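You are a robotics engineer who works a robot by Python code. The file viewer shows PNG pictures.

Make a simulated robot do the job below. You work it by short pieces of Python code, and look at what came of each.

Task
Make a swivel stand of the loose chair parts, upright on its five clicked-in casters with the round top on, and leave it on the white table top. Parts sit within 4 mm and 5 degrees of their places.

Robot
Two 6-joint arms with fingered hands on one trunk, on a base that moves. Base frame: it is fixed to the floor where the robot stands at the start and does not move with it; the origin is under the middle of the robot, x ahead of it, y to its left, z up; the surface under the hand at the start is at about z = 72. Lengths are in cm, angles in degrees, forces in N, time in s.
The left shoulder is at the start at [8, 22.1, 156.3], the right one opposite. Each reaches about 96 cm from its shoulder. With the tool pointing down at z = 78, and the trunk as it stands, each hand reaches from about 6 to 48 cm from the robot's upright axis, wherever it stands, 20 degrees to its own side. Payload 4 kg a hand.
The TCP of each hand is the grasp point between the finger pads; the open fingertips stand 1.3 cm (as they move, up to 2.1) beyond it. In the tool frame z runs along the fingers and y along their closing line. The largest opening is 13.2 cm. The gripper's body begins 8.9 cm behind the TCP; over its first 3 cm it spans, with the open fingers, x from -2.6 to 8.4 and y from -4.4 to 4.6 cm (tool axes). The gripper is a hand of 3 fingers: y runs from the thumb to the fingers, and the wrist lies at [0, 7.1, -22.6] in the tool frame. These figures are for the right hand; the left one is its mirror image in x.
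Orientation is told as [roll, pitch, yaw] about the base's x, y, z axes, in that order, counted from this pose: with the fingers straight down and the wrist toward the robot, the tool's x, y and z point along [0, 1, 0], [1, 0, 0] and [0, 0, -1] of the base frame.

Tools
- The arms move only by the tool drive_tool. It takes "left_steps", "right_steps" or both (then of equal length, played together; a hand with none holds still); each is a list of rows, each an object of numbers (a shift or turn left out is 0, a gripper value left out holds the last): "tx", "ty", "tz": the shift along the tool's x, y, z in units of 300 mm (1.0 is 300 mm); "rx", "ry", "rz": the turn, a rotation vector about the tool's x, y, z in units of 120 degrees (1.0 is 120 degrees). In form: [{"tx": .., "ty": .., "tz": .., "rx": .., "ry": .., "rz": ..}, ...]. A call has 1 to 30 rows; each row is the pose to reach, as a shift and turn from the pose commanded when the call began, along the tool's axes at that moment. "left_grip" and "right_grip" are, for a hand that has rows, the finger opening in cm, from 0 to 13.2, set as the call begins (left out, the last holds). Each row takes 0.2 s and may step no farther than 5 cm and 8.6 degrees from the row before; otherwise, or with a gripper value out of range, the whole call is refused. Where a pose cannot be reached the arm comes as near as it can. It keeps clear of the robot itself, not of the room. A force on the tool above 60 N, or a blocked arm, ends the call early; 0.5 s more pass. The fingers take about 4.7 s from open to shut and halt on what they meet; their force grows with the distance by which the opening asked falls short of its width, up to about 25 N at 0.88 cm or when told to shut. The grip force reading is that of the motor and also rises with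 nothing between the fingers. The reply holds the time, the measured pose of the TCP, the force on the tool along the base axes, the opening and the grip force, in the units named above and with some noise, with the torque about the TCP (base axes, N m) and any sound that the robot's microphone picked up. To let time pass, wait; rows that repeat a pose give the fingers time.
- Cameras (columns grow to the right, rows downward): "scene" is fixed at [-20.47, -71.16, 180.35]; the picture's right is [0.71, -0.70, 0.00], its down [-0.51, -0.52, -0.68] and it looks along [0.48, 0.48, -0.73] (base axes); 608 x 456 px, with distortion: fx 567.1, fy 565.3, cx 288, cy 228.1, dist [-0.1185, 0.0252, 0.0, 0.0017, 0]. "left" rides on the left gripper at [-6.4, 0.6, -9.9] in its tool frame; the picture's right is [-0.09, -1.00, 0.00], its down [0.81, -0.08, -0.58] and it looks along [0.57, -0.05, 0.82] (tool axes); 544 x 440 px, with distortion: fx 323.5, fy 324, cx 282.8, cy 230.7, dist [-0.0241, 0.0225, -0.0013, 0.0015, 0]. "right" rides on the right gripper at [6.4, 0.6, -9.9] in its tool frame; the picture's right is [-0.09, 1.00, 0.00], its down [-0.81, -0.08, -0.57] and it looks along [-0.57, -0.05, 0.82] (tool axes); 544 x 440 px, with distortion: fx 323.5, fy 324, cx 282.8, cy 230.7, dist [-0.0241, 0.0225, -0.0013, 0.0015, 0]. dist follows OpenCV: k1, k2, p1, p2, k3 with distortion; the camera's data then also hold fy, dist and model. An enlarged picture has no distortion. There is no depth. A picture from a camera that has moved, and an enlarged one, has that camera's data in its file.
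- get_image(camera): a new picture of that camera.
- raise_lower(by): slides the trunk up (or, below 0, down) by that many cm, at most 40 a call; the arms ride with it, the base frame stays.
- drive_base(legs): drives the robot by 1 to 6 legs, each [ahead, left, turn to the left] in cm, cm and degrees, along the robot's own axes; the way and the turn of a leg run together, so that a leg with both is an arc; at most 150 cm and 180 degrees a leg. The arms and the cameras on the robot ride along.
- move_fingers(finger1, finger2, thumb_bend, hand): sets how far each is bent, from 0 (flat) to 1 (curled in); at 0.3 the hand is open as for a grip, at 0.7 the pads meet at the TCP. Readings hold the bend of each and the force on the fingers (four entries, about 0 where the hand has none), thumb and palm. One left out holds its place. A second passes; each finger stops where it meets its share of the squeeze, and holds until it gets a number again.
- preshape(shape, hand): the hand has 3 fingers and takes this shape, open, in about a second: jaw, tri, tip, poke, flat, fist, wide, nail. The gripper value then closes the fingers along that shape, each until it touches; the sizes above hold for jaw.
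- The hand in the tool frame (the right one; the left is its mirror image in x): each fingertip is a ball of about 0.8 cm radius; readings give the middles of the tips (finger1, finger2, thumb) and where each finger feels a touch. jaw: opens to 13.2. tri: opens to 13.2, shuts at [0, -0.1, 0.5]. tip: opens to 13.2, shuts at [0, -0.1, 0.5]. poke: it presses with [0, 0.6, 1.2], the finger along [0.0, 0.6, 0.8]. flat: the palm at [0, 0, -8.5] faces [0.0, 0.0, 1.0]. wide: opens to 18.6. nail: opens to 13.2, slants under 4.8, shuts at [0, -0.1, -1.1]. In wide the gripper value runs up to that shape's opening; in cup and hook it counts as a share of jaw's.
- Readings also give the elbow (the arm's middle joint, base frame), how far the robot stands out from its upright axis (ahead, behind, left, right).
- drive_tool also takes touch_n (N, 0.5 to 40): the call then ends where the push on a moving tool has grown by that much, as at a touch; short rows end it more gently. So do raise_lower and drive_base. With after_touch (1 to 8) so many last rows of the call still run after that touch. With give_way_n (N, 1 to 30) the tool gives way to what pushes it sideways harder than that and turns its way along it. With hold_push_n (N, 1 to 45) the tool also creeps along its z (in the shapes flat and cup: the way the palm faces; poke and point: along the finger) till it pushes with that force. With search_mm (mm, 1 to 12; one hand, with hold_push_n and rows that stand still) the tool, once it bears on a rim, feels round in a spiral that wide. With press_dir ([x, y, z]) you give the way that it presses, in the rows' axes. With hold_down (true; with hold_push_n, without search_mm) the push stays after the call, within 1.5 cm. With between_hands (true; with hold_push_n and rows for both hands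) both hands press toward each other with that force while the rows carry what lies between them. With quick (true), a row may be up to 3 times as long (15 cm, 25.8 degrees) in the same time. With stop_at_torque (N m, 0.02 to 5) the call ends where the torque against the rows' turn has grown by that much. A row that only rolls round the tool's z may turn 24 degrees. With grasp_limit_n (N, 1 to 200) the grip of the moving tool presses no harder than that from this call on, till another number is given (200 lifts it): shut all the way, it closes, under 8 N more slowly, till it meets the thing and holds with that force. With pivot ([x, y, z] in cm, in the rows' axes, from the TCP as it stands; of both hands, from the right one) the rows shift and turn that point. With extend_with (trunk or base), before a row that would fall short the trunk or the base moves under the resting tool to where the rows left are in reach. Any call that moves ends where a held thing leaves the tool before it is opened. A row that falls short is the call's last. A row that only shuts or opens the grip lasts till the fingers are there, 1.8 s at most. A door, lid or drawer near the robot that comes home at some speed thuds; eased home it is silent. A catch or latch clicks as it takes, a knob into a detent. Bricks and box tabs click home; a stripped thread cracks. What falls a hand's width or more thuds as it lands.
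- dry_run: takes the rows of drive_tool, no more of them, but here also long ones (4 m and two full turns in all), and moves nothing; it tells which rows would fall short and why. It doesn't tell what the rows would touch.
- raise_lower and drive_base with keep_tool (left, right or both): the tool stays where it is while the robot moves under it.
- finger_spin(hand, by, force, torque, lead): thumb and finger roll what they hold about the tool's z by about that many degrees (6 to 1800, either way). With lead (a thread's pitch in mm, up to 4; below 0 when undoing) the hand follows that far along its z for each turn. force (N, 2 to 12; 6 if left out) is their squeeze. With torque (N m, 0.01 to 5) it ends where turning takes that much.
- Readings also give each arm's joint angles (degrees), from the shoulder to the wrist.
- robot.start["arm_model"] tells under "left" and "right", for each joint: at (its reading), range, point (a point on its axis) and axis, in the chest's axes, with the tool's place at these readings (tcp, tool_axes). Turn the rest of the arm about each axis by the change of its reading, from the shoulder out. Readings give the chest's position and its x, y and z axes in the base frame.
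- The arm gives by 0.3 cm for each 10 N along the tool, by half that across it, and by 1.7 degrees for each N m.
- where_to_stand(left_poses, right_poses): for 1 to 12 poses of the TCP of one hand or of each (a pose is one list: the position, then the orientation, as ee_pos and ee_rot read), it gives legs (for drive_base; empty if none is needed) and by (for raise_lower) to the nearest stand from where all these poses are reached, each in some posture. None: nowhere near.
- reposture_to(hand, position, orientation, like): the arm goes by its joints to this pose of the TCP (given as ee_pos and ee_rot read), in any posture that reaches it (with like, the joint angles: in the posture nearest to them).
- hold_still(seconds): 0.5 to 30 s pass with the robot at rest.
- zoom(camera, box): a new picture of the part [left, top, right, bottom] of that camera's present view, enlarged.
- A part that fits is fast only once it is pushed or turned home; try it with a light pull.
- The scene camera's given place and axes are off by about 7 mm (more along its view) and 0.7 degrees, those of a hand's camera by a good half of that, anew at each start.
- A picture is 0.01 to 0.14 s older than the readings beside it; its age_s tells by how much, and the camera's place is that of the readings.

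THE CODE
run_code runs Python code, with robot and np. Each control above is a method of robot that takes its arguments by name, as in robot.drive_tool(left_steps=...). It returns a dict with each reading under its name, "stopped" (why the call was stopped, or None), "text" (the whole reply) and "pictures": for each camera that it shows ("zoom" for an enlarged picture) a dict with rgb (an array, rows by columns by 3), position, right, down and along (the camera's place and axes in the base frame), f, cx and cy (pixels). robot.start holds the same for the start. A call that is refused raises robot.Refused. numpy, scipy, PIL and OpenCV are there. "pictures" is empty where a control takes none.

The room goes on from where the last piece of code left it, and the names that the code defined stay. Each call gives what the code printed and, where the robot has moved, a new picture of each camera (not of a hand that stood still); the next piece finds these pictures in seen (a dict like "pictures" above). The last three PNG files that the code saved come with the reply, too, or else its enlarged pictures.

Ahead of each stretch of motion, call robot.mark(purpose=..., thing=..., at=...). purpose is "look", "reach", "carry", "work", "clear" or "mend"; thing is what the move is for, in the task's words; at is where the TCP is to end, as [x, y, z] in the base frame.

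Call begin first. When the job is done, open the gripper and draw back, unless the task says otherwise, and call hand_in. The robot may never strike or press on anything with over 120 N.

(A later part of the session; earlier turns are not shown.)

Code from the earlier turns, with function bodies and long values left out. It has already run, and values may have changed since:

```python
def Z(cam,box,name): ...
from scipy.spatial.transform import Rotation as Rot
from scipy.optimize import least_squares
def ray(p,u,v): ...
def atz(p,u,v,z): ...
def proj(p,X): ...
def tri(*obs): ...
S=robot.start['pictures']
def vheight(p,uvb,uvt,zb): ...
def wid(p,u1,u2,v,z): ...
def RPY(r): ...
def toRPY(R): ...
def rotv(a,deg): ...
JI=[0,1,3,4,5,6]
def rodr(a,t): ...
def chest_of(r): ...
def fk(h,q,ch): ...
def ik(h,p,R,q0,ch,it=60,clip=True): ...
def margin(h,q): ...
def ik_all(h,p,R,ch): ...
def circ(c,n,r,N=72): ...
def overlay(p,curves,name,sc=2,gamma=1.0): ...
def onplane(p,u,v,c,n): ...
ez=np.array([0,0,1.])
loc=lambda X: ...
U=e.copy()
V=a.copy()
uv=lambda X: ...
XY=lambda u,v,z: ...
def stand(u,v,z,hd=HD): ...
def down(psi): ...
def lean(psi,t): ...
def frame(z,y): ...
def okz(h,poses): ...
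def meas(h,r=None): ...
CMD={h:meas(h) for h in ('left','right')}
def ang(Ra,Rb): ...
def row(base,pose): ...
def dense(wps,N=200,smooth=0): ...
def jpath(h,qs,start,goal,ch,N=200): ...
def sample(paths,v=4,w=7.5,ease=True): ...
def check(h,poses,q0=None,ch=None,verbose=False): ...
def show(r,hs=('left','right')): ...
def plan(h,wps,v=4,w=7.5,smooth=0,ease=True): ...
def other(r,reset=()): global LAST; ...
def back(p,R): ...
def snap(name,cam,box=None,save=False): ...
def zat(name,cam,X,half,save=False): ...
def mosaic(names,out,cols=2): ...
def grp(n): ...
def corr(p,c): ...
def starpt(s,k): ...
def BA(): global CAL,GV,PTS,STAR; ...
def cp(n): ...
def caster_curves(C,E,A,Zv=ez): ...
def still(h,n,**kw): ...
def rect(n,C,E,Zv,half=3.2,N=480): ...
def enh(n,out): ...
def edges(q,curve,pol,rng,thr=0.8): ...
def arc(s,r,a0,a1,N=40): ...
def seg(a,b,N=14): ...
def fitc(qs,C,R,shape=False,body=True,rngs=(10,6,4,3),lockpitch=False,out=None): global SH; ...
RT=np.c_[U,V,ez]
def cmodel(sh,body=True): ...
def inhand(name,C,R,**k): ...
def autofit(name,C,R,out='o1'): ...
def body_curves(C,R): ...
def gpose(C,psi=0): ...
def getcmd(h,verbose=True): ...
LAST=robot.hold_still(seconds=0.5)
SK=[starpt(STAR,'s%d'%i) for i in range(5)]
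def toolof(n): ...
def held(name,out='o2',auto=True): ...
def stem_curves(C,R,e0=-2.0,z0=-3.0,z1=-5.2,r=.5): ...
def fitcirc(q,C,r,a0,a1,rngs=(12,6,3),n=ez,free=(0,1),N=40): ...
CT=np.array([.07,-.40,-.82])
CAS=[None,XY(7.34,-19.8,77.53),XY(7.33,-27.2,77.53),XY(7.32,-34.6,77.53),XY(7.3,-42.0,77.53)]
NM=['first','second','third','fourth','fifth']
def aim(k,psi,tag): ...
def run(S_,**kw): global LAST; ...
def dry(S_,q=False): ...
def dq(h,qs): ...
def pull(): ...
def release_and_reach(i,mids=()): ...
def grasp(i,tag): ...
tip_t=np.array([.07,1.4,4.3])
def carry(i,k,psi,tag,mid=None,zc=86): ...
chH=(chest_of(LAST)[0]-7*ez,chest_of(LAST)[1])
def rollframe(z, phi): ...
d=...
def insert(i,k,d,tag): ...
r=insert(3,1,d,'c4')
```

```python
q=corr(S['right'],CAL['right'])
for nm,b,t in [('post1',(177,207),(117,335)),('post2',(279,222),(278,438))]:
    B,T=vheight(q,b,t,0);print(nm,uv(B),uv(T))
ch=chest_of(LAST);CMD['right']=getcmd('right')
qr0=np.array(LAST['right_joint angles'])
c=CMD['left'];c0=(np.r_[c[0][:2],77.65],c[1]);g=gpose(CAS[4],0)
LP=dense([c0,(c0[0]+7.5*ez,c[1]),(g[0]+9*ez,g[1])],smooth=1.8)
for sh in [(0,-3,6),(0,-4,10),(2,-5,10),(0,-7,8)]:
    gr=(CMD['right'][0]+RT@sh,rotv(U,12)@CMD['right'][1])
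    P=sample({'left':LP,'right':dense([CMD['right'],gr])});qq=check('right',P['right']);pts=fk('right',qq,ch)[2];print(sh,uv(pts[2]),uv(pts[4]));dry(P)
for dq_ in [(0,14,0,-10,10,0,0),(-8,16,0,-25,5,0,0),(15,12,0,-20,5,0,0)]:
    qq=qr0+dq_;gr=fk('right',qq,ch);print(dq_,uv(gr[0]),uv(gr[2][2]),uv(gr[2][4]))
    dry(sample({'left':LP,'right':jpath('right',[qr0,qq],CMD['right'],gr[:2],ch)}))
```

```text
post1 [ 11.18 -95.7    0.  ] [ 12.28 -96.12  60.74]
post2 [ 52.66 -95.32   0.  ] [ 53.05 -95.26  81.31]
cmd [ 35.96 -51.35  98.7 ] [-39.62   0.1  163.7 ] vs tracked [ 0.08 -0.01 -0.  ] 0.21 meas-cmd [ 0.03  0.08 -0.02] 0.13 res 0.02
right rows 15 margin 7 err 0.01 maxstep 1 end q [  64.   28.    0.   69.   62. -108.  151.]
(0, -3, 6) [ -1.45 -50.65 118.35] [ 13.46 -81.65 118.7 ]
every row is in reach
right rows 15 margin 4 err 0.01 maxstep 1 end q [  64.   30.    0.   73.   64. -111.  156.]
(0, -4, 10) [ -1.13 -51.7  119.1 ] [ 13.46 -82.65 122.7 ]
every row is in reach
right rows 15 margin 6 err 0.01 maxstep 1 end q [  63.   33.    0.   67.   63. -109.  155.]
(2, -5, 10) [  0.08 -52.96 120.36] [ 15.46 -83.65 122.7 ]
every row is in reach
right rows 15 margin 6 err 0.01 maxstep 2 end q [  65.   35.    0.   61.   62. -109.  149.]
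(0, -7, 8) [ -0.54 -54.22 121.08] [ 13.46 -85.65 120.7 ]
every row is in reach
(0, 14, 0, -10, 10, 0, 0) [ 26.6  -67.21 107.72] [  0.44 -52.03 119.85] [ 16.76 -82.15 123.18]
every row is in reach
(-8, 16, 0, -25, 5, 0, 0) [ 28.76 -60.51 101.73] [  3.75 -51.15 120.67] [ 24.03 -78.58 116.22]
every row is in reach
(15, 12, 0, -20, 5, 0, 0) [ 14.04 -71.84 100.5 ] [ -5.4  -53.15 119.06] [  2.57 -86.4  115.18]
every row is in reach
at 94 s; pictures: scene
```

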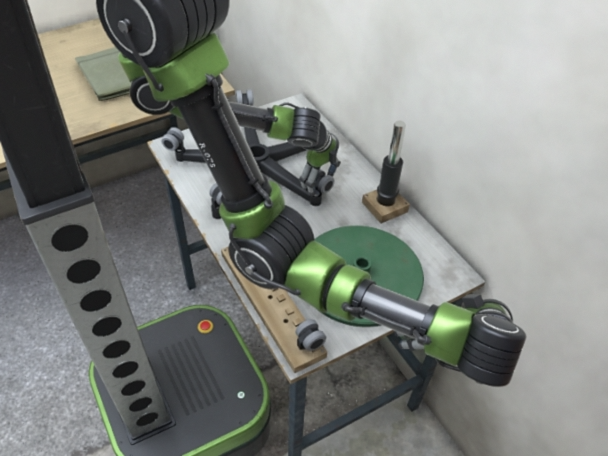

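```python
qq=qr0+np.array([-8,19,0,-27,5,0,0]);gr=fk('right',qq,ch)
P=sample({'left':LP,'right':jpath('right',[qr0,qq],CMD['right'],gr[:2],ch)});assert dry(P)
robot.mark(purpose='clear',thing='fourth caster',at=list(c0[0]+6*ez))
r=run({'left':[c0]*4},left_grip=7.8)
robot.mark(purpose='reach',thing='fifth caster',at=list(g[0]))
r=run(P);assert not r['stopped']
r=other(robot.raise_lower(by=-7))
for h in CMD:CMD[h]=getcmd(h)
dd=g[0]-meas('left')[0];print(dd);assert np.abs(dd[:2]).max()<.7
r=run(plan('left',[(CMD['left'][0]+dd,g[1])],v=1.5))
Cl,Rl=grasp(4,'c5')
```

```text
every row is in reach
t 94.9 stopped: None chest [12.95, 8.46, 149.77]
left pos [63.62  0.61 77.54] uv [33.04 -3.47 77.54] rot [-0.1, 0.1, 179.0] err [ 0.05 -0.01 -0.11] 0.19 
   F [-0.5, 0.2, 0.4] T [0.0, 0.02, -0.02] w 7.62 gf 0.0 ff [0.0, 0.0, 0.1, 0.1, 0.0, 0.0] 
   tips [[-1.22, 4.89, 0.5], [1.2, 4.7, 0.5], [0.02, -4.7, 0.45]] q [-25.6, 6.4, 0.0, 68.1, -34.9, -47.6, -121.1]
  + left_mean force [-0.25, 1.1, -0.02]
  + right_mean force [-0.3, 0.01, -0.04]
  + left joints allow a turn about the tool's z of [30.0, -130.0]
t 98.5 stopped: None chest [12.86, 8.25, 149.79]
left pos [ 28.08 -29.45  85.94] uv [  7.09 -42.12  85.94] rot [0.1, 0.1, 164.2] err [ 0.2  -0.18  0.16] 0.17 
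   F [0.3, 0.6, -0.2] T [0.01, 0.0, 0.01] w 7.64 gf 0.1 ff [0.1, 0.0, 0.0, 0.0, 0.1, 0.0] 
   tips [[-1.19, 4.67, 0.45], [1.2, 4.7, 0.5], [-0.09, -4.78, 0.39]] q [-79.5, 30.8, 0.0, 46.6, -41.4, -73.9, -89.1]
right pos [ 44.51 -54.67 103.43] uv [ 29.8  -61.87 103.43] rot [-49.0, 0.8, 171.9] err [-0.01  0.11  0.01] 0.07 
   F [0.2, -0.8, 0.4] T [-0.01, 0.0, 0.03] w 13.19 gf 0.0 ff [0.0, 0.0, 0.0, 0.0, 0.0, 0.0] 
   tips [[1.12, 7.42, 0.55], [-1.18, 7.38, 0.49], [-0.05, -7.51, 0.35]] q [53.1, 35.5, 0.0, 55.6, 59.9, -101.9, 144.4]
  + left joints allow a turn about the tool's z of [60.0, -30.0]
  + right joints allow a turn about the tool's z of [30.0, -40.0]
t 100.0 stopped: None chest [12.97, 8.31, 142.86]
left pos [ 27.88 -29.35  78.88] uv [  6.87 -42.08  78.88] rot [0.0, 0.0, 164.2] err [-0.   -0.08 -6.9 ] 0.1 
   F [0.0, 0.3, -0.1] T [0.02, 0.01, 0.01] w 7.64 gf 0.1 ff [0.0, 0.0, 0.0, 0.0, 0.0, 0.0] 
   tips [[-1.19, 4.67, 0.45], [1.2, 4.7, 0.5], [-0.09, -4.78, 0.39]] q [-79.4, 30.9, 0.0, 46.4, -41.3, -73.9, -89.2]
right pos [ 44.48 -54.71  96.57] uv [ 29.78 -61.92  96.57] rot [-49.0, 0.8, 171.9] err [-0.04  0.07 -6.85] 0.07 
   F [0.6, -0.5, 0.2] T [0.03, 0.0, -0.01] w 13.19 gf 0.1 ff [0.0, 0.1, 0.1, 0.1, 0.0, 0.0] 
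   tips [[1.12, 7.42, 0.55], [-1.18, 7.38, 0.49], [-0.05, -7.51, 0.35]] q [53.2, 35.6, 0.0, 55.5, 59.9, -101.9, 144.4]
cmd [ 28.   -29.36  78.77] [  0.     0.03 164.09] vs tracked [ 0.11 -0.09 -7.01] 0.03 meas-cmd [-0.12  0.01  0.11] 0.11 res 0.03
cmd [ 44.54 -54.71  96.46] [-49.04   0.82 171.98] vs tracked [ 0.02  0.07 -6.95] 0.03 meas-cmd [-0.06  0.    0.11] 0.09 res 0.03
[ 0.    0.08 -2.1 ]
t 101.1 stopped: None chest [12.98, 8.28, 142.86]
left pos [ 27.98 -29.28  76.57] uv [  6.95 -41.98  76.57] rot [-0.1, 0.1, 164.2] err [-0.02  0.   -0.1 ] 0.17 
   F [0.4, 0.4, -0.3] T [0.02, -0.01, 0.0] w 7.64 gf 0.1 ff [0.1, 0.0, 0.0, 0.0, 0.0, 0.1] 
   tips [[-1.19, 4.67, 0.45], [1.2, 4.7, 0.5], [-0.09, -4.78, 0.39]] q [-79.4, 33.1, 0.0, 38.7, -42.5, -69.7, -85.4]
  + left joints allow a turn about the tool's z of [60.0, -10.0]
fit med 0.25 n 213 [ 0.03 -0.1  -0.16 -0.17  0.    0.23]
caster [  7.36 -42.09  77.52] offset [ 0.05  0.   -0.16]
t 103.1 stopped: None chest [12.98, 8.28, 142.86]
left pos [ 28.04 -29.25  76.79] uv [  7.   -41.94  76.79] rot [0.0, 0.1, 164.2] err [ 0.06  0.07 -0.01] 0.14 
   F [-0.1, 0.1, 0.6] T [0.0, -0.03, 0.01] w 4.36 gf 18.9 ff [9.7, 8.0, 0.1, 0.0, 16.9, 0.1] 
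   tips [[-1.21, 2.98, 0.54], [1.21, 2.9, 0.46], [-0.02, -2.84, 0.28]] q [-79.4, 33.0, 0.0, 39.1, -42.4, -69.9, -85.6]
  + left_mean force [0.05, 0.11, 0.19]
  + left_touch [[-0.82, 2.7, 0.53], [0.67, 2.68, 0.44], [-0.04, -2.17, 0.17]]
  + right_mean force [-0.01, -0.03, -0.21]
  + left joints allow a turn about the tool's z of [60.0, -20.0]
fit med 0.25 n 214 [ 0.04  0.05  0.15  0.14 -0.    0.34]
caster [  7.14 -41.98  77.88] tool [ 0.05 -0.28 -0.97] rot in tool [0.   0.14 0.34]
at 103 s; pictures: scene, right, left, 273_zoom.png, 275_zoom.png
```

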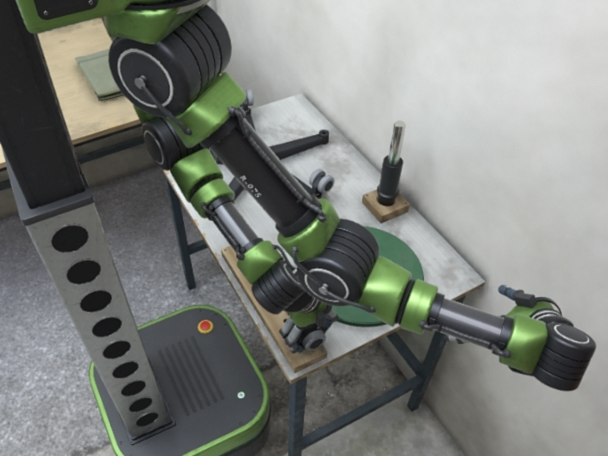

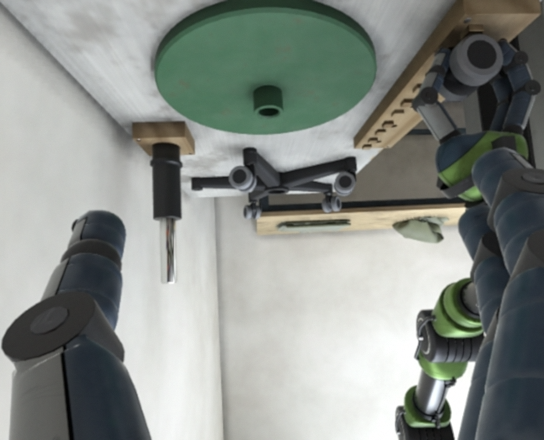

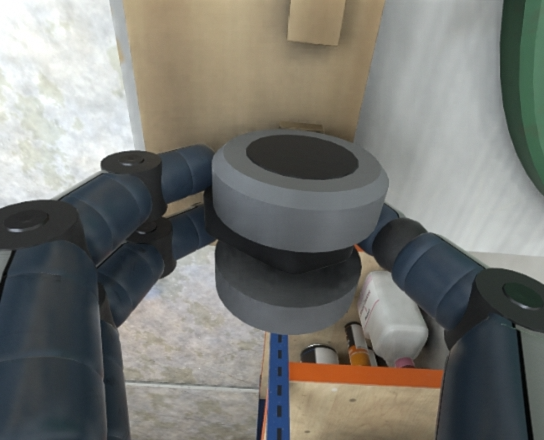

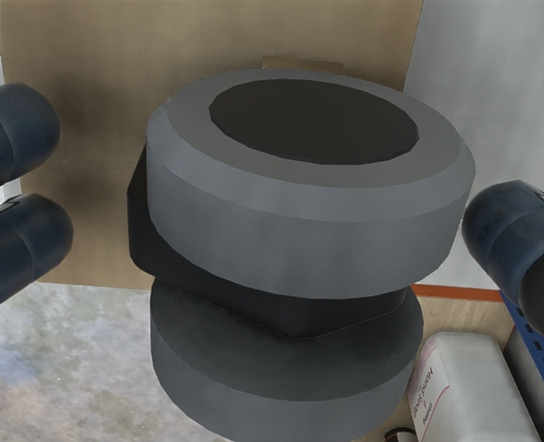

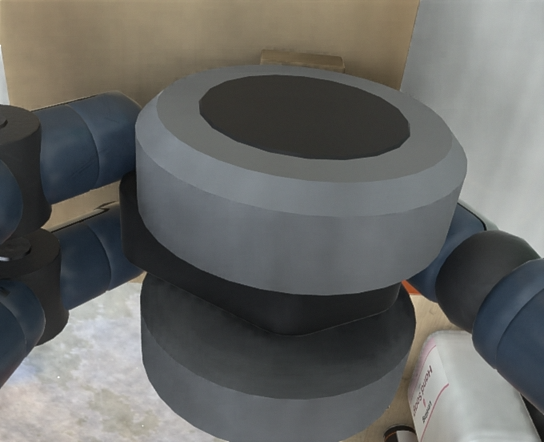

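```python
psi=237;Rs=down(psi);hov=(SK[2]+3*ez-Rs@tip_t,Rs)
c=CMD['left'];P=[(c[0]+z*ez,c[1]) for z in (.3,1,2)]
P+=sample({'left':dense([P[-1],(c[0]+5*ez,c[1]),(XY(25,-2,87.5),down(210)),(np.r_[hov[0][:2],85.5],Rs),hov],smooth=2)},4)['left']
check('left',P+[(hov[0]-6*ez,Rs)]);assert dry({'left':P+[(hov[0]-6*ez,Rs)]})
robot.mark(purpose='carry',thing='fifth caster',at=list(hov[0]-5.1*ez))
r=run({'left':P+[P[-1]]});d=aim(2,psi,'c5')
```

```text
left rows 26 margin 27 err 0.00 maxstep 17 end q [   1.   31.    0.   43.  -40.  -56. -106.]
every row is in reach
t 109.2 stopped: None chest [13.1, 8.39, 142.87]
left pos [83.88 17.92 82.85] uv [47.78 18.73 82.85] rot [-0.3, -0.1, -139.0] err [-0.16 -0.01  0.08] 0.33 
   F [0.4, 0.2, -2.1] T [-0.01, 0.02, 0.0] w 4.36 gf 19.4 ff [9.9, 8.2, 0.0, 0.0, 17.0, 0.0] 
   tips [[-1.21, 2.98, 0.54], [1.21, 2.9, 0.46], [-0.02, -2.84, 0.28]] q [1.0, 25.7, 0.0, 62.0, -35.4, -67.4, -115.6]
  + left_touch [[-0.77, 2.69, 0.48], [0.74, 2.67, 0.49], [0.02, -2.25, 0.12]]
  + left joints allow a turn about the tool's z of [40.0, -60.0]
fit med 0.26 n 214 [ 0.07 -0.05 -0.14 -0.03 -0.    0.29]
caster [47.98 18.83 83.93] tool [ 0.06 -0.3  -0.98] rot in tool [ 0.   -0.03  0.29]
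circle [46.99 17.65 75.47] shift [-0.23  0.09  0.  ] med 0.44 n 36
to go [-0.02  0.26 -3.27]
at 109 s; pictures: scene, left, o1.png, o2.png
```

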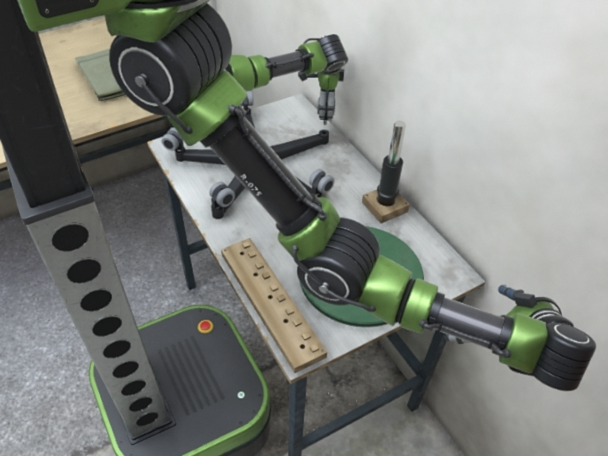

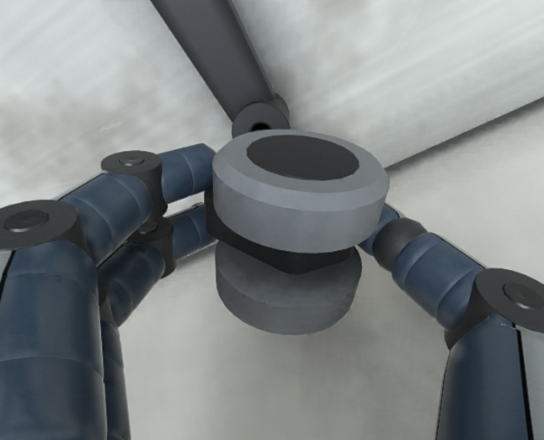

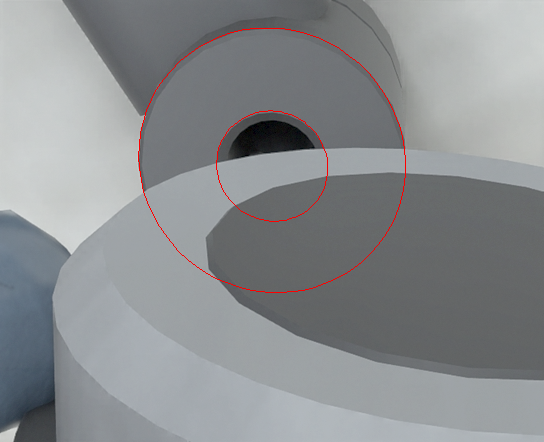

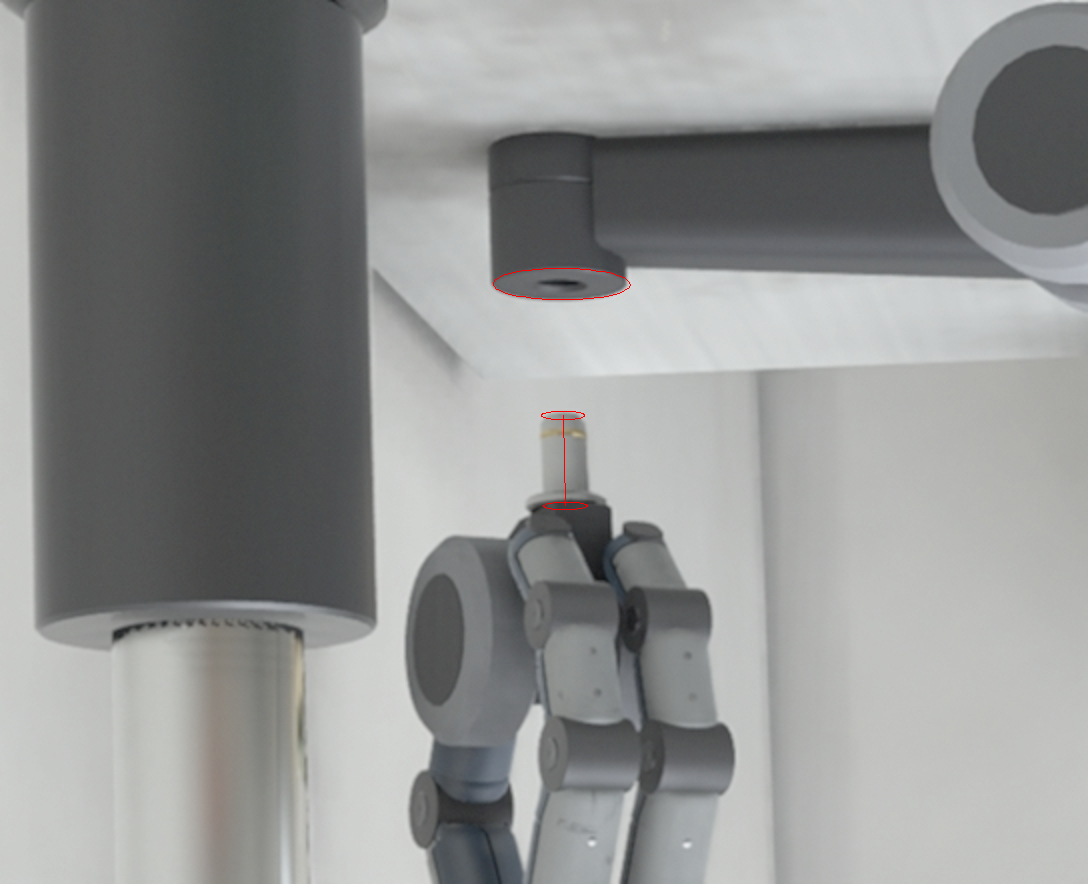

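```python
def pull():
    c=CMD['left'];m=meas('left');g=(np.r_[c[0][:2],m[0][2]+.4],c[1]);return run({'left':[g,g,g]})
r=insert(4,2,d,'c5')
```

```text
t 112.8 stopped: stopped in row 12 (left hand): the force on the tool changed by as much as was asked; the commanded pose now lies on the row's line, as far along as the tool got chest [13.05, 8.38, 142.86]
left pos [84.21 18.21 77.48] uv [48.02 19.09 77.48] rot [-0.2, -0.5, -139.0] err [ 0.14 -0.    0.06] 0.53 
   F [-1.4, -1.4, 2.3] T [-0.1, 0.1, -0.01] w 4.38 gf 18.4 ff [11.9, 10.2, 0.1, 0.0, 17.9, 0.0] 
   tips [[-1.15, 2.97, 0.42], [1.21, 2.93, 0.41], [-0.02, -2.84, 0.28]] q [1.5, 28.9, 0.0, 47.6, -38.4, -58.3, -108.6]
  + left_touch [[-0.8, 2.57, 0.35], [0.72, 2.6, 0.51], [-0.02, -2.18, 0.24]]
  + left joints allow a turn about the tool's z of [40.0, -30.0]
  + heard snap
  + stopped in row 12 (left hand) the force on the tool changed by as much as was asked; the commanded pose now lies on the row's line, as far along as the tool got
fit med 0.25 n 209 [-0.04 -0.02  0.05  0.04  0.    0.33]
caster [48.14 19.28 78.62] tool [ 0.05 -0.35 -1.02] rot in tool [-0.    0.04  0.33]
t 113.7 stopped: None chest [13.29, 8.44, 142.99]
left pos [83.91 18.35 77.68] uv [47.69 19.15 77.68] rot [-0.2, -0.4, -138.9] err [-0.16  0.14 -0.2 ] 0.43 
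   F [3.6, -1.1, -7.0] T [-0.02, 0.0, 0.05] w 4.36 gf 19.1 ff [9.6, 9.5, 0.0, 0.1, 18.4, 0.0] 
   tips [[-1.18, 2.96, 0.37], [1.21, 2.74, 0.5], [-0.03, -2.95, 0.3]] q [1.5, 28.0, 0.0, 49.5, -38.3, -59.1, -109.1]
  + left_mean force [2.38, -1.08, -6.06]
  + left_touch [[-0.7, 2.58, 0.42], [0.75, 2.6, 0.47], [0.02, -2.32, 0.18]]
  + right_mean force [-0.3, -0.22, -0.25]
  + left joints allow a turn about the tool's z of [40.0, -40.0]
fit med 0.26 n 208 [ 0.01  0.02  0.11  0.17 -0.    0.25]
caster [47.95 19.38 78.55] tool [ 0.06 -0.42 -0.93] rot in tool [0.   0.17 0.25]
OK True
at 114 s; pictures: scene, left, o3.png
```

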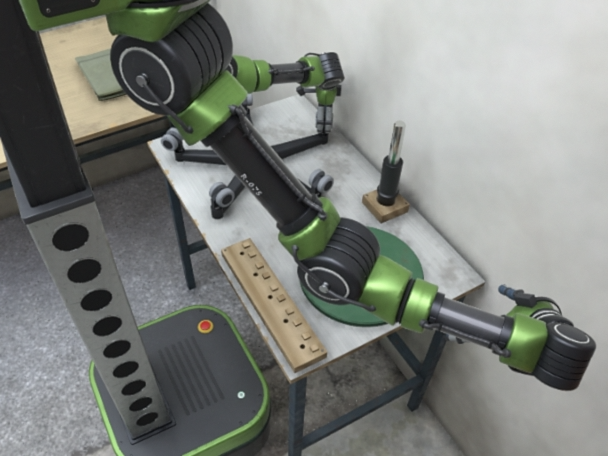

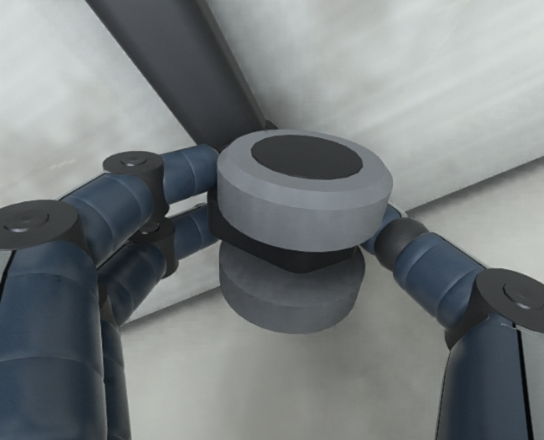

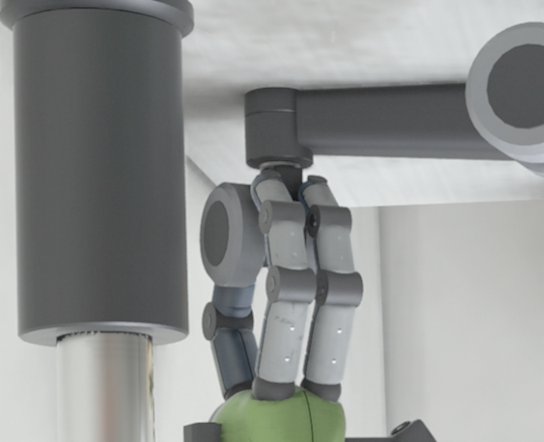

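```python
ch=chest_of(LAST)
# star frame: origin at the hub's flat side, axes as the table's while it lies upside down
ST0=(XY(24.65,17.65,72.05),RT.copy())
def az_(d): return np.array([np.cos(np.radians(d)),np.sin(np.radians(d)),0])
def mul(A,B): return A[0]+A[1]@B[0],A[1]@B[1]
def inv(A): return -A[1].T@A[0],A[1].T
def sgrasp(zs,yaz,cx,cy,z):
    R=frame([0,0,zs],az_(yaz));return -R@[cx,cy,0]+z*ez,R
GL=sgrasp(-1,237,-1.56,-.72,2.3);GR=sgrasp(1,123,-1.56,-.72,2.1)
RLh=rollframe(-V,47);STH=(XY(23,0,108),RLh@GL[1].T)
LH=mul(STH,GL);RH=mul(STH,GR)
print([q.round(0) for q in ik_all('left',*LH,ch)],[q.round(0) for q in ik_all('right',*RH,ch)])
pick=mul(ST0,GL);c=CMD['left']
pre=(RH[0]-12*RH[1][:,2],RH[1]);qpre=ik_all('right',*pre,ch)[0];print(qpre)
Rp=jpath('right',[LAST['right_joint angles'],qpre],CMD['right'],pre,ch,N=20)+dense([pre,RH],N=10)
Lp=dense([c,(c[0]+8*ez,c[1]),(pick[0]+10*ez,pick[1]),LH],N=20)+[LH]*10
check('left',Lp);check('right',Rp,verbose=True);dry({'left':Lp,'right':Rp})
```

```text
[array([  24.,   -9.,    0.,  121.,   62.,  -95., -118.]), array([  24.,   -9.,    0.,  121., -118.,   95.,   62.])] [array([-20.,  -6.,   0.,  94., 134., -62.,  92.]), array([-20.,  -6.,   0.,  94., -46.,  62., -88.])]
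[  0.61  -9.38   0.    97.13 127.88 -77.75 106.88]
left rows 30 margin 17 err 0.00 maxstep 11 end q [  24.   -9.    0.  121.   62.  -95. -118.]
[ 29.8 -61.9  96.5] wr [ 25. -80. 111.] el [  5. -52. 115.] [  53.   36.   54.   60. -101.  143.] 0.0
[ 31.7 -58.8  96. ] wr [ 26. -77. 110.] el [  5. -51. 114.] [  50.   34.   56.   63. -100.  142.] 0.0
[ 33.2 -55.6  95.7] wr [ 28. -74. 109.] el [  5. -49. 113.] [ 48.  32.  58.  67. -99. 140.] 0.0
[ 34.5 -52.3  95.5] wr [ 29. -72. 108.] el [  5. -47. 112.] [ 45.  29.  60.  71. -98. 138.] 0.0
[ 35.6 -49.   95.4] wr [ 30. -69. 107.] el [  5. -46. 111.] [ 42.  27.  63.  74. -97. 136.] 0.0
[ 36.4 -45.7  95.4] wr [ 30. -66. 106.] el [  4. -44. 110.] [ 39.  24.  65.  78. -95. 134.] 0.0
[ 36.9 -42.3  95.6] wr [ 31. -63. 105.] el [  4. -42. 110.] [ 37.  22.  67.  81. -94. 132.] 0.0
[ 37.1 -39.   95.9] wr [ 31. -60. 105.] el [  3. -41. 109.] [ 34.  20.  70.  85. -93. 130.] 0.0
[ 37.1 -35.8  96.3] wr [ 31. -57. 104.] el [  2. -40. 108.] [ 31.  17.  72.  89. -92. 128.] 0.0
[ 36.9 -32.6  96.9] wr [ 31. -55. 103.] el [  1. -38. 108.] [ 28.  15.  74.  92. -90. 126.] 0.0
[ 36.4 -29.6  97.5] wr [ 31. -52. 103.] el [  0. -37. 107.] [ 26.  12.  77.  96. -89. 124.] 0.0
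[ 35.7 -26.6  98.2] wr [ 30. -49. 102.] el [ -1. -36. 107.] [ 23.  10.  79.  99. -88. 122.] 0.0
[ 34.7 -23.9  99.1] wr [ 30. -47. 102.] el [ -2. -35. 106.] [ 20.   7.  81. 103. -87. 120.] 0.0
[ 33.6 -21.3 100. ] wr [ 29. -44. 101.] el [ -4. -34. 106.] [ 17.   5.  83. 106. -85. 118.] 0.0
[ 32.3 -18.8 101. ] wr [ 28. -42. 101.] el [ -5. -33. 106.] [ 14.   3.  86. 110. -84. 117.] 0.0
[ 30.9 -16.6 102. ] wr [ 27. -40. 101.] el [ -6. -33. 106.] [ 12.   0.  88. 114. -83. 115.] 0.0
[ 29.4 -14.6 103.1] wr [ 26. -38. 100.] el [ -8. -32. 105.] [  9.  -2.  90. 117. -82. 113.] 0.0
[ 27.7 -12.8 104.3] wr [ 24. -36. 100.] el [ -9. -32. 105.] [  6.  -5.  93. 121. -80. 111.] 0.0
[ 26.  -11.3 105.5] wr [ 23. -34. 100.] el [-11. -32. 105.] [  3.  -7.  95. 124. -79. 109.] 0.0
[ 24.2  -9.9 106.7] wr [ 21. -32. 100.] el [-13. -32. 105.] [  1.  -9.  97. 128. -78. 107.] 0.0
[ 24.2  -9.9 106.7] wr [ 21. -32. 100.] el [-13. -32. 105.] [  1.  -9.  97. 128. -78. 107.] 0.0
[ 24.2  -8.6 106.7] wr [ 21. -31. 100.] el [-13. -32. 105.] [ -2.  -9.  97. 128. -76. 105.] 0.0
[ 24.2  -7.2 106.7] wr [ 21. -30. 100.] el [-13. -32. 105.] [ -4.  -9.  97. 129. -74. 104.] 0.0
[ 24.2  -5.9 106.7] wr [ 21. -28. 100.] el [-12. -32. 105.] [ -7.  -9.  97. 129. -72. 102.] 0.0
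[ 24.2  -4.6 106.7] wr [ 21. -27. 100.] el [-12. -32. 105.] [ -9.  -9.  97. 130. -70. 101.] 0.0
[ 24.2  -3.2 106.7] wr [ 21. -26. 100.] el [-12. -32. 105.] [-11.  -9.  96. 131. -68.  99.] 0.0
[ 24.2  -1.9 106.7] wr [ 21. -24. 100.] el [-12. -32. 105.] [-14.  -8.  96. 131. -67.  97.] 0.0
[ 24.2  -0.6 106.7] wr [ 21. -23. 100.] el [-11. -32. 105.] [-16.  -8.  95. 132. -65.  96.] 0.0
[ 24.2   0.8 106.7] wr [ 21. -22. 100.] el [-11. -32. 105.] [-18.  -7.  95. 133. -63.  94.] 0.0
[ 24.2   2.1 106.7] wr [ 21. -20. 100.] el [-11. -32. 105.] [-20.  -6.  94. 134. -62.  92.] 0.0
right rows 30 margin 14 err 0.00 maxstep 4 end q [-20.  -6.   0.  94. 134. -62.  92.]
every row is in reach
at 114 s; pictures: scene
```

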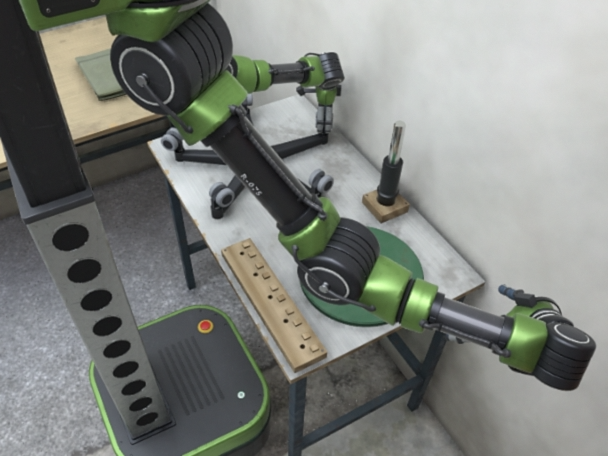

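```python
c0=(np.r_[c[0][:2],77.65],c[1])
robot.mark(purpose='clear',thing='fifth caster',at=list(c0[0]+6*ez))
r=run({'left':[c0]*4},left_grip=7.8)
r=run({'left':[(c0[0]+z*ez,c0[1]) for z in (1,3,5.5)]}) if False else r
robot.mark(purpose='reach',thing='star base',at=list(pick[0]))
P=plan('left',[(c0[0]+7.5*ez,c[1]),(pick[0]+10*ez,pick[1]),(pick[0]+6*ez,pick[1])],smooth=1.8);check('left',P['left'])
r=run(P,left_grip=11.2)
snap('Q_l_h','left',[150,10,450,253],True)
def star_curves(T,w0=1.75,w1=1.3,zs=(0,3.2)):
    cs=[circ(T[0]+T[1]@[0,0,z],T[1][:,2],r) for z,r in ((5.03,3.62),(5.03,2.53),(0,2.53))]
    for k in range(5):
        a_=az_(72*k);b_=az_(72*k+90)
        for s in (-1,1):
            for z in zs:cs.append(T[0]+np.array([3.2*a_+s*w0*b_+z*ez,21*a_+s*w1*b_+z*.7*ez])@T[1].T)
    return cs
hc=fitcirc(cp('Q_l_h'),ST0[0]+5.03*ez,2.53,0,355,rngs=(20,10,5,3),N=72)
overlay(cp('Q_l_h'),star_curves((hc-5.03*ez,RT)),'o1',gamma=.6)
```

```text
t 115.0 stopped: None chest [13.01, 8.55, 142.83]
left pos [83.91 18.3  77.68] uv [47.7  19.1  77.68] rot [-0.2, -0.1, -139.0] err [-0.16  0.09  0.03] 0.22 
   F [0.0, -0.2, 0.1] T [0.02, 0.02, 0.03] w 7.61 gf 0.0 ff [0.0, 0.0, 0.1, 0.0, 0.0, 0.1] 
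   tips [[-1.17, 4.57, 0.53], [1.26, 4.64, 0.51], [0.03, -4.76, 0.33]] q [1.4, 28.2, 0.0, 49.0, -38.5, -58.7, -108.9]
  + left_mean force [0.2, 0.05, -0.59]
  + right_mean force [0.0, -0.06, -0.12]
  + left joints allow a turn about the tool's z of [40.0, -30.0]
left rows 10 margin 36 err 0.00 maxstep 11 end q [  -3.   -9.    0.  102.  -36.  -74. -115.]
t 117.5 stopped: None chest [13.04, 8.55, 142.92]
left pos [61.7  21.42 80.21] uv [25.49 16.02 80.21] rot [-0.1, 0.1, -138.9] err [-0.13 -0.15 -0.14] 0.14 
   F [-0.3, -0.5, 0.5] T [-0.02, 0.04, -0.02] w 11.13 gf 0.1 ff [0.0, 0.0, 0.0, 0.0, 0.0, 0.0] 
   tips [[-1.24, 6.37, 0.48], [1.17, 6.32, 0.47], [-0.02, -6.51, 0.41]] q [-3.6, -10.1, 0.0, 102.3, -36.0, -73.6, -114.2]
  + left joints allow a turn about the tool's z of [40.0, -60.0]
circle [24.42 17.78 77.08] shift [-0.23  0.13  0.  ] med 0.27 n 72
at 118 s; pictures: scene, left, Q_l_h.png, o1.png
```

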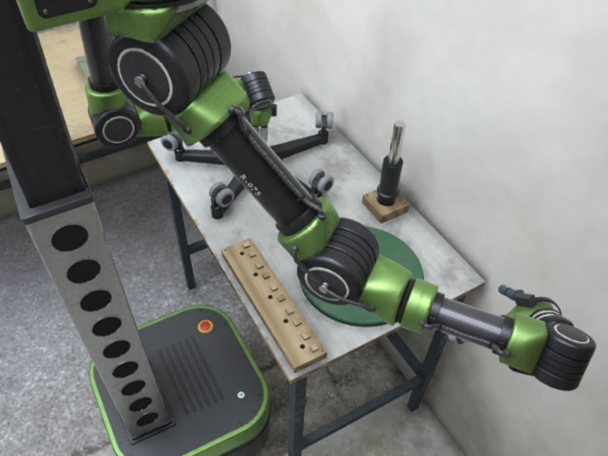

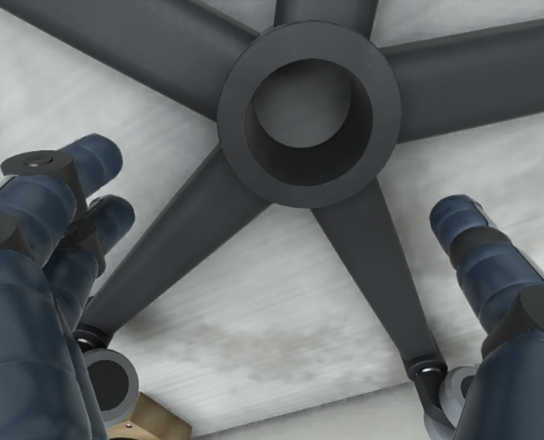

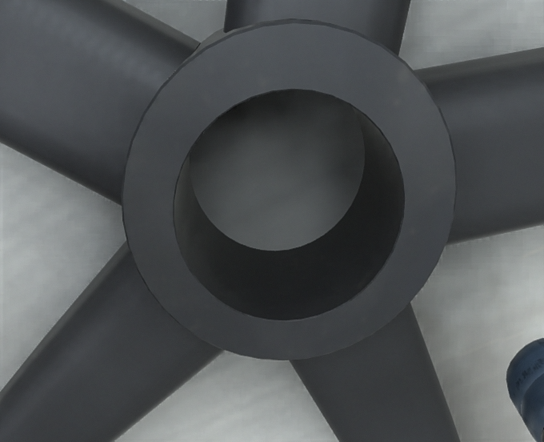

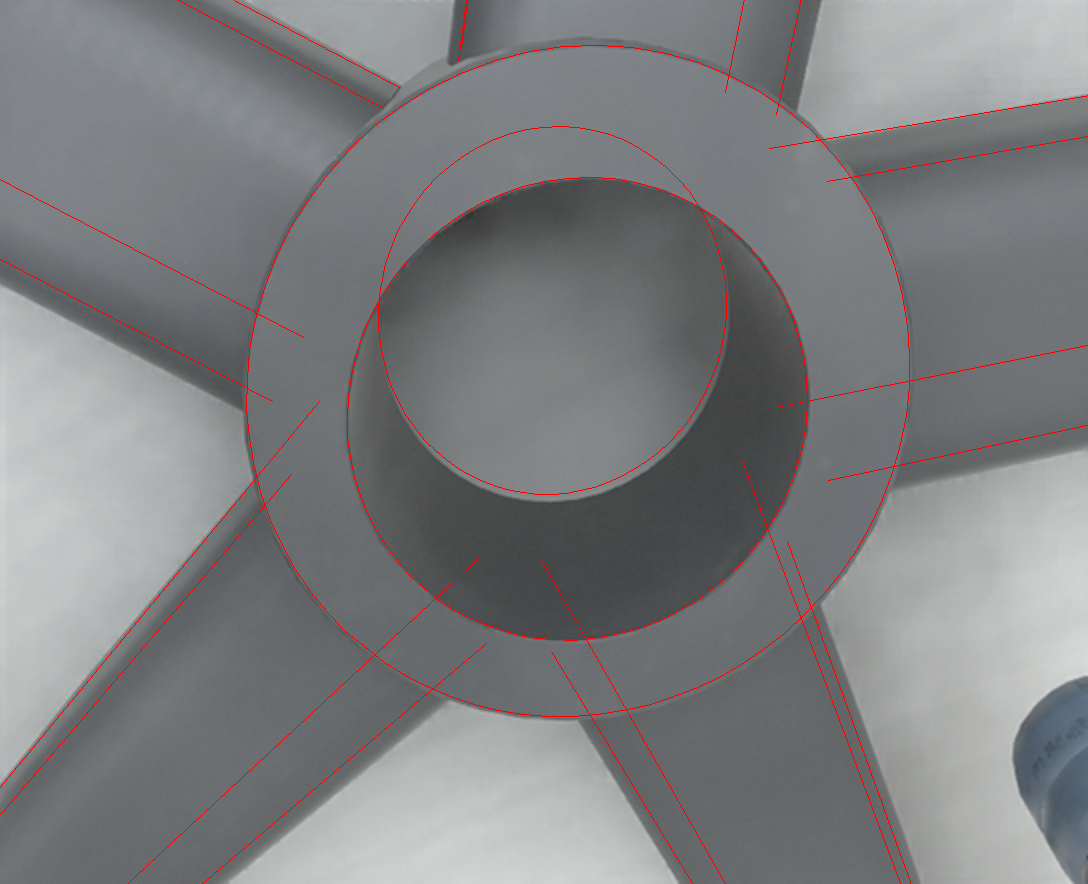

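```python
ST0=(hc-5.03*ez,RT.copy());GL=sgrasp(-1,237.7,-1.61,-.70,2.35);GR=sgrasp(1,122.3,-1.61,-.70,2.1)
pick=mul(ST0,GL);err=toolof('Q_l_h')[0]-CMD['left'][0];print(err)
g=(pick[0]-err,pick[1])
r=run(plan('left',[(g[0]+3.5*ez,g[1]),g],v=1.6,smooth=1))
def hubin(name,h,T,z=5.03,r=2.53):
    snap(name,h,[110,20,490,327]);q=cp(name);hc=fitcirc(q,T[0]+z*ez,r,0,355,rngs=(20,10,5,3),N=72);p,R=toolof(name);print('hub in tool',R.T@(hc-p));return hc,R.T@(hc-p)
hc2,t=hubin('R_l_h','left',ST0)
d=t[:2]-[-1.61,-.70];assert np.abs(d).max()<.5 and np.abs(r['left_force']).max()<3
g=(g[0]+g[1]@np.r_[d,0],g[1]);r=run({'left':[g]*7},left_grip=0,grasp_limit_n=200)
hc2,t=hubin('T_l_h','left',ST0)
```

```text
[-0.08 -0.16 -0.08]
t 119.2 stopped: None chest [13.04, 8.56, 142.92]
left pos [61.74 21.96 74.46] uv [25.38 16.55 74.46] rot [-0.2, 0.1, -138.5] err [-0.04  0.06 -0.02] 0.37 
   F [-0.2, -1.2, -1.0] T [-0.01, -0.01, 0.0] w 11.13 gf 0.1 ff [0.0, 0.0, 0.0, 0.0, 0.0, 0.1] 
   tips [[-1.24, 6.37, 0.48], [1.17, 6.32, 0.47], [-0.02, -6.51, 0.41]] q [-2.8, -8.9, 0.0, 91.6, -38.0, -65.8, -108.5]
  + left joints allow a turn about the tool's z of [40.0, -90.0]
circle [24.38 17.62 77.08] shift [-0.03 -0.16  0.  ] med 0.25 n 72
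hub in tool [-1.49 -0.49 -2.44]
t 120.7 stopped: None chest [13.05, 8.51, 142.92]
left pos [61.69 21.65 74.49] uv [25.41 16.23 74.49] rot [-0.2, 0.1, -138.5] err [-0.01 -0.02  0.01] 0.37 
   F [1.3, -2.3, 1.0] T [-0.02, 0.03, 0.04] w 8.05 gf 0.0 ff [2.4, 0.8, 0.0, 0.1, 2.6, 0.0] 
   tips [[-1.21, 4.85, 0.45], [1.26, 4.77, 0.48], [0.0, -5.01, 0.38]] q [-3.1, -8.9, 0.0, 91.5, -38.1, -66.0, -108.2]
  + left_mean force [0.68, -1.35, -0.15]
  + left_touch [[-1.67, 4.72, 0.53], [1.67, 4.23, 0.54], [-0.32, -4.61, 0.16]]
  + right_mean force [0.19, -0.41, 0.18]
  + left joints allow a turn about the tool's z of [40.0, -90.0]
circle [24.4  17.71 77.08] shift [-0.01 -0.06  0.  ] med 0.48 n 72
hub in tool [-1.61 -0.69 -2.51]
at 121 s; pictures: scene, left, 305_zoom.png, 307_zoom.png
```

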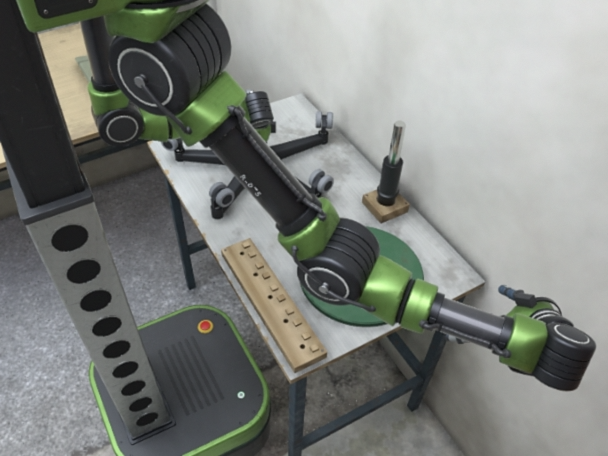

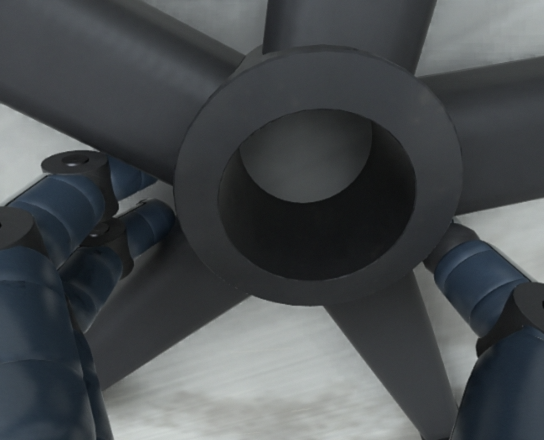

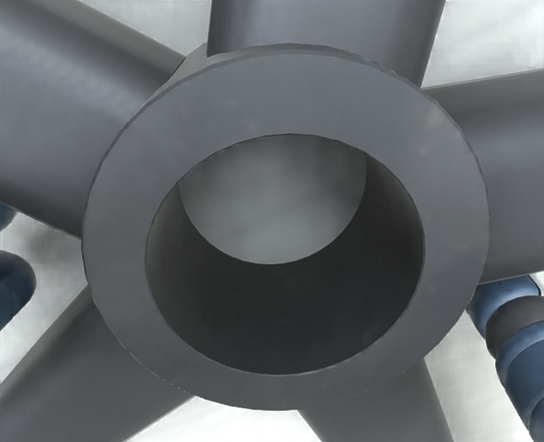

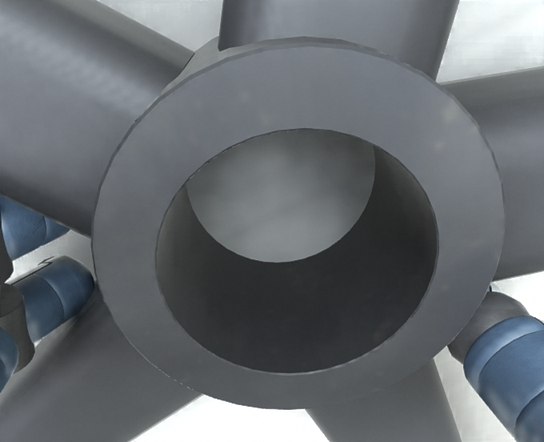

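```python
robot.mark(purpose='carry',thing='star base',at=list(LH[0]))
c=CMD['left'];r=run({'left':[(c[0]+z*ez,c[1]) for z in (0,0,.15,.4,.8,1.3,1.8,2.2,2.4,2.4,2.4)]})
snap('U_l_h','left',[110,20,490,327],True);snap('U_r_s','right',[170,130,380,250],True)
```

```text
t 123.0 stopped: None chest [13.1, 8.48, 142.92]
left pos [61.6  21.81 76.77] uv [25.28 16.36 76.77] rot [0.0, -0.3, -138.2] err [-0.1   0.14 -0.11] 0.3 
   F [-0.2, 0.2, -16.6] T [-0.21, 0.01, 0.01] w 7.4 gf 25.5 ff [14.4, 18.3, 0.0, 0.0, 27.1, 0.0] 
   tips [[-1.18, 4.45, 0.5], [1.26, 4.67, 0.42], [0.05, -4.55, 0.4]] q [-2.9, -10.0, 0.0, 96.8, -36.7, -69.3, -110.9]
  + left_mean force [-0.21, 0.05, -15.7]
  + left_touch [[-1.63, 4.37, 0.64], [1.44, 4.26, 0.53], [0.13, -3.99, 0.45]]
  + right_mean force [0.02, -0.14, 0.07]
  + left joints allow a turn about the tool's z of [40.0, -80.0]
at 123 s; pictures: scene, left, U_l_h.png, U_r_s.png
```

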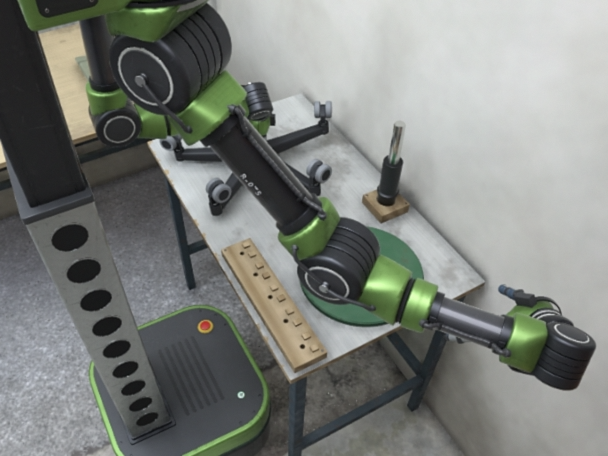

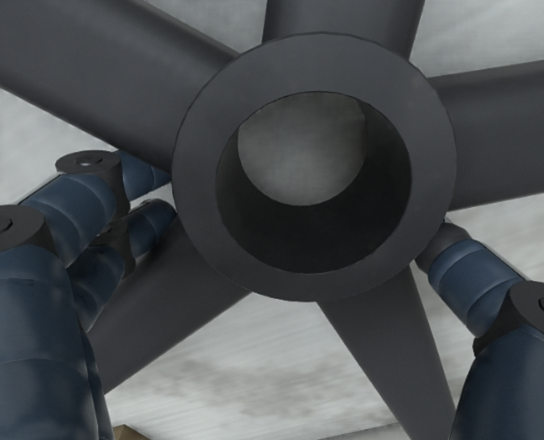

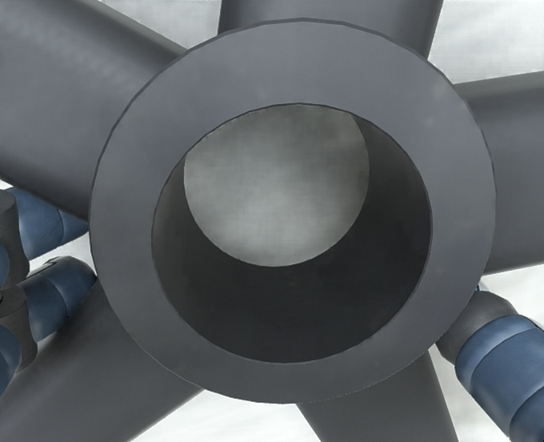

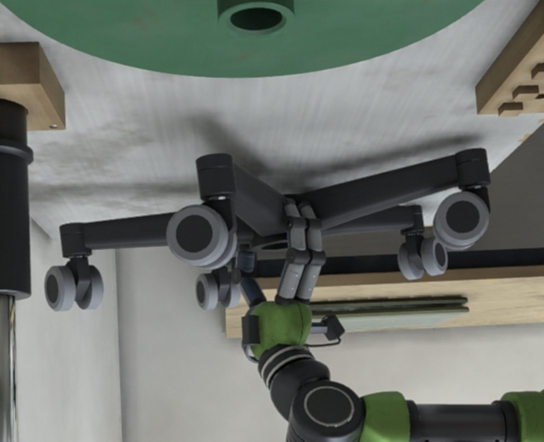

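```python
def ring(z,r,a0=0,a1=355,N=60):
    t=np.radians(np.linspace(a0,a1,N));return np.c_[r*np.cos(t),r*np.sin(t),np.full(N,z)]
def fitpose(qs_curves,T,rngs=(20,12,6,3),out=None,prior=(0,0,0,.05,.05,.05)):
    x=np.zeros(6)
    def TT(x): return T[0]+x[:3],T[1]@Rot.from_rotvec(np.radians(x[3:])).as_matrix()
    def W(x,c): t=TT(x);return t[0]+c@t[1].T
    for rng in rngs:
        E=[[edges(q,W(x,c),0,rng,.5) for c in cs] for q,cs in qs_curves]
        f=lambda x:np.concatenate([(((proj(q,W(x,c))-e_[0])*e_[1]).sum(1))[e_[2]] for (q,cs),Eq in zip(qs_curves,E) for c,e_ in zip(cs,Eq)]+[x*np.array(prior)])
        o=least_squares(f,x,loss='cauchy',f_scale=max(1,rng/4));x=o.x
    if out:
        for i,(q,cs) in enumerate(qs_curves):overlay(q,[W(x,c) for c in cs],out+str(i),gamma=.6)
    print('fit med %.2f n %d'%(np.median(np.abs(o.fun)),len(o.fun)));return TT(x)
HUBL=[ring(5.03,2.53),ring(5.0,3.66),ring(.3,2.53,260,400,30)]
def starL(name,G0,out=None):
    Tt=toolof(name);T=fitpose([(cp(name),HUBL)],mul(Tt,inv(G0)),out=out,prior=(0,0,0,.05,.05,5));rel=mul(inv(Tt),T)
    print(name,'star origin in tool',rel[0],'tilt(tool xyz)',np.degrees(Rot.from_matrix(rel[1]@GL[1]).as_rotvec()));return inv(rel)
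G0=starL('R_l_h',GL)
Gi=inv((inv(GL)[0]+[.2,0,.2],rotv([0,1,0],5)@inv(GL)[1]))
G1=starL('U_l_h',Gi)
c=CMD['left'];r=run({'left':[(c[0]+z*ez,c[1]) for z in (.4,1,1.6,2,2)]})
snap('V_l_h','left',[110,20,490,327]);G2=starL('V_l_h',G1,'o')
```

```text
fit med 0.47 n 155
R_l_h star origin in tool [-1.5  -0.48  2.56] tilt(tool xyz) [-0.16  0.05 -0.  ]
fit med 0.41 n 156
U_l_h star origin in tool [-1.42 -0.62  2.73] tilt(tool xyz) [ 0.4   5.17 -0.02]
t 124.3 stopped: None chest [13.1, 8.48, 142.92]
left pos [61.75 21.79 78.99] uv [25.43 16.38 78.99] rot [-0.1, -0.2, -138.1] err [0.05 0.12 0.11] 0.24 
   F [0.7, 0.0, -16.4] T [-0.24, -0.02, 0.01] w 7.39 gf 25.3 ff [15.5, 19.7, 0.0, 0.1, 27.6, 0.0] 
   tips [[-1.17, 4.4, 0.62], [1.21, 4.72, 0.51], [0.05, -4.44, 0.42]] q [-3.1, -10.2, 0.0, 100.4, -36.2, -72.2, -112.9]
  + left_touch [[-1.5, 4.31, 0.73], [1.41, 4.35, 0.5], [0.1, -4.1, 0.4]]
  + left joints allow a turn about the tool's z of [40.0, -70.0]
fit med 0.52 n 156
V_l_h star origin in tool [-1.23 -0.62  2.9 ] tilt(tool xyz) [ 0.76  9.79 -0.02]
at 124 s; pictures: scene, left, o0.png
```

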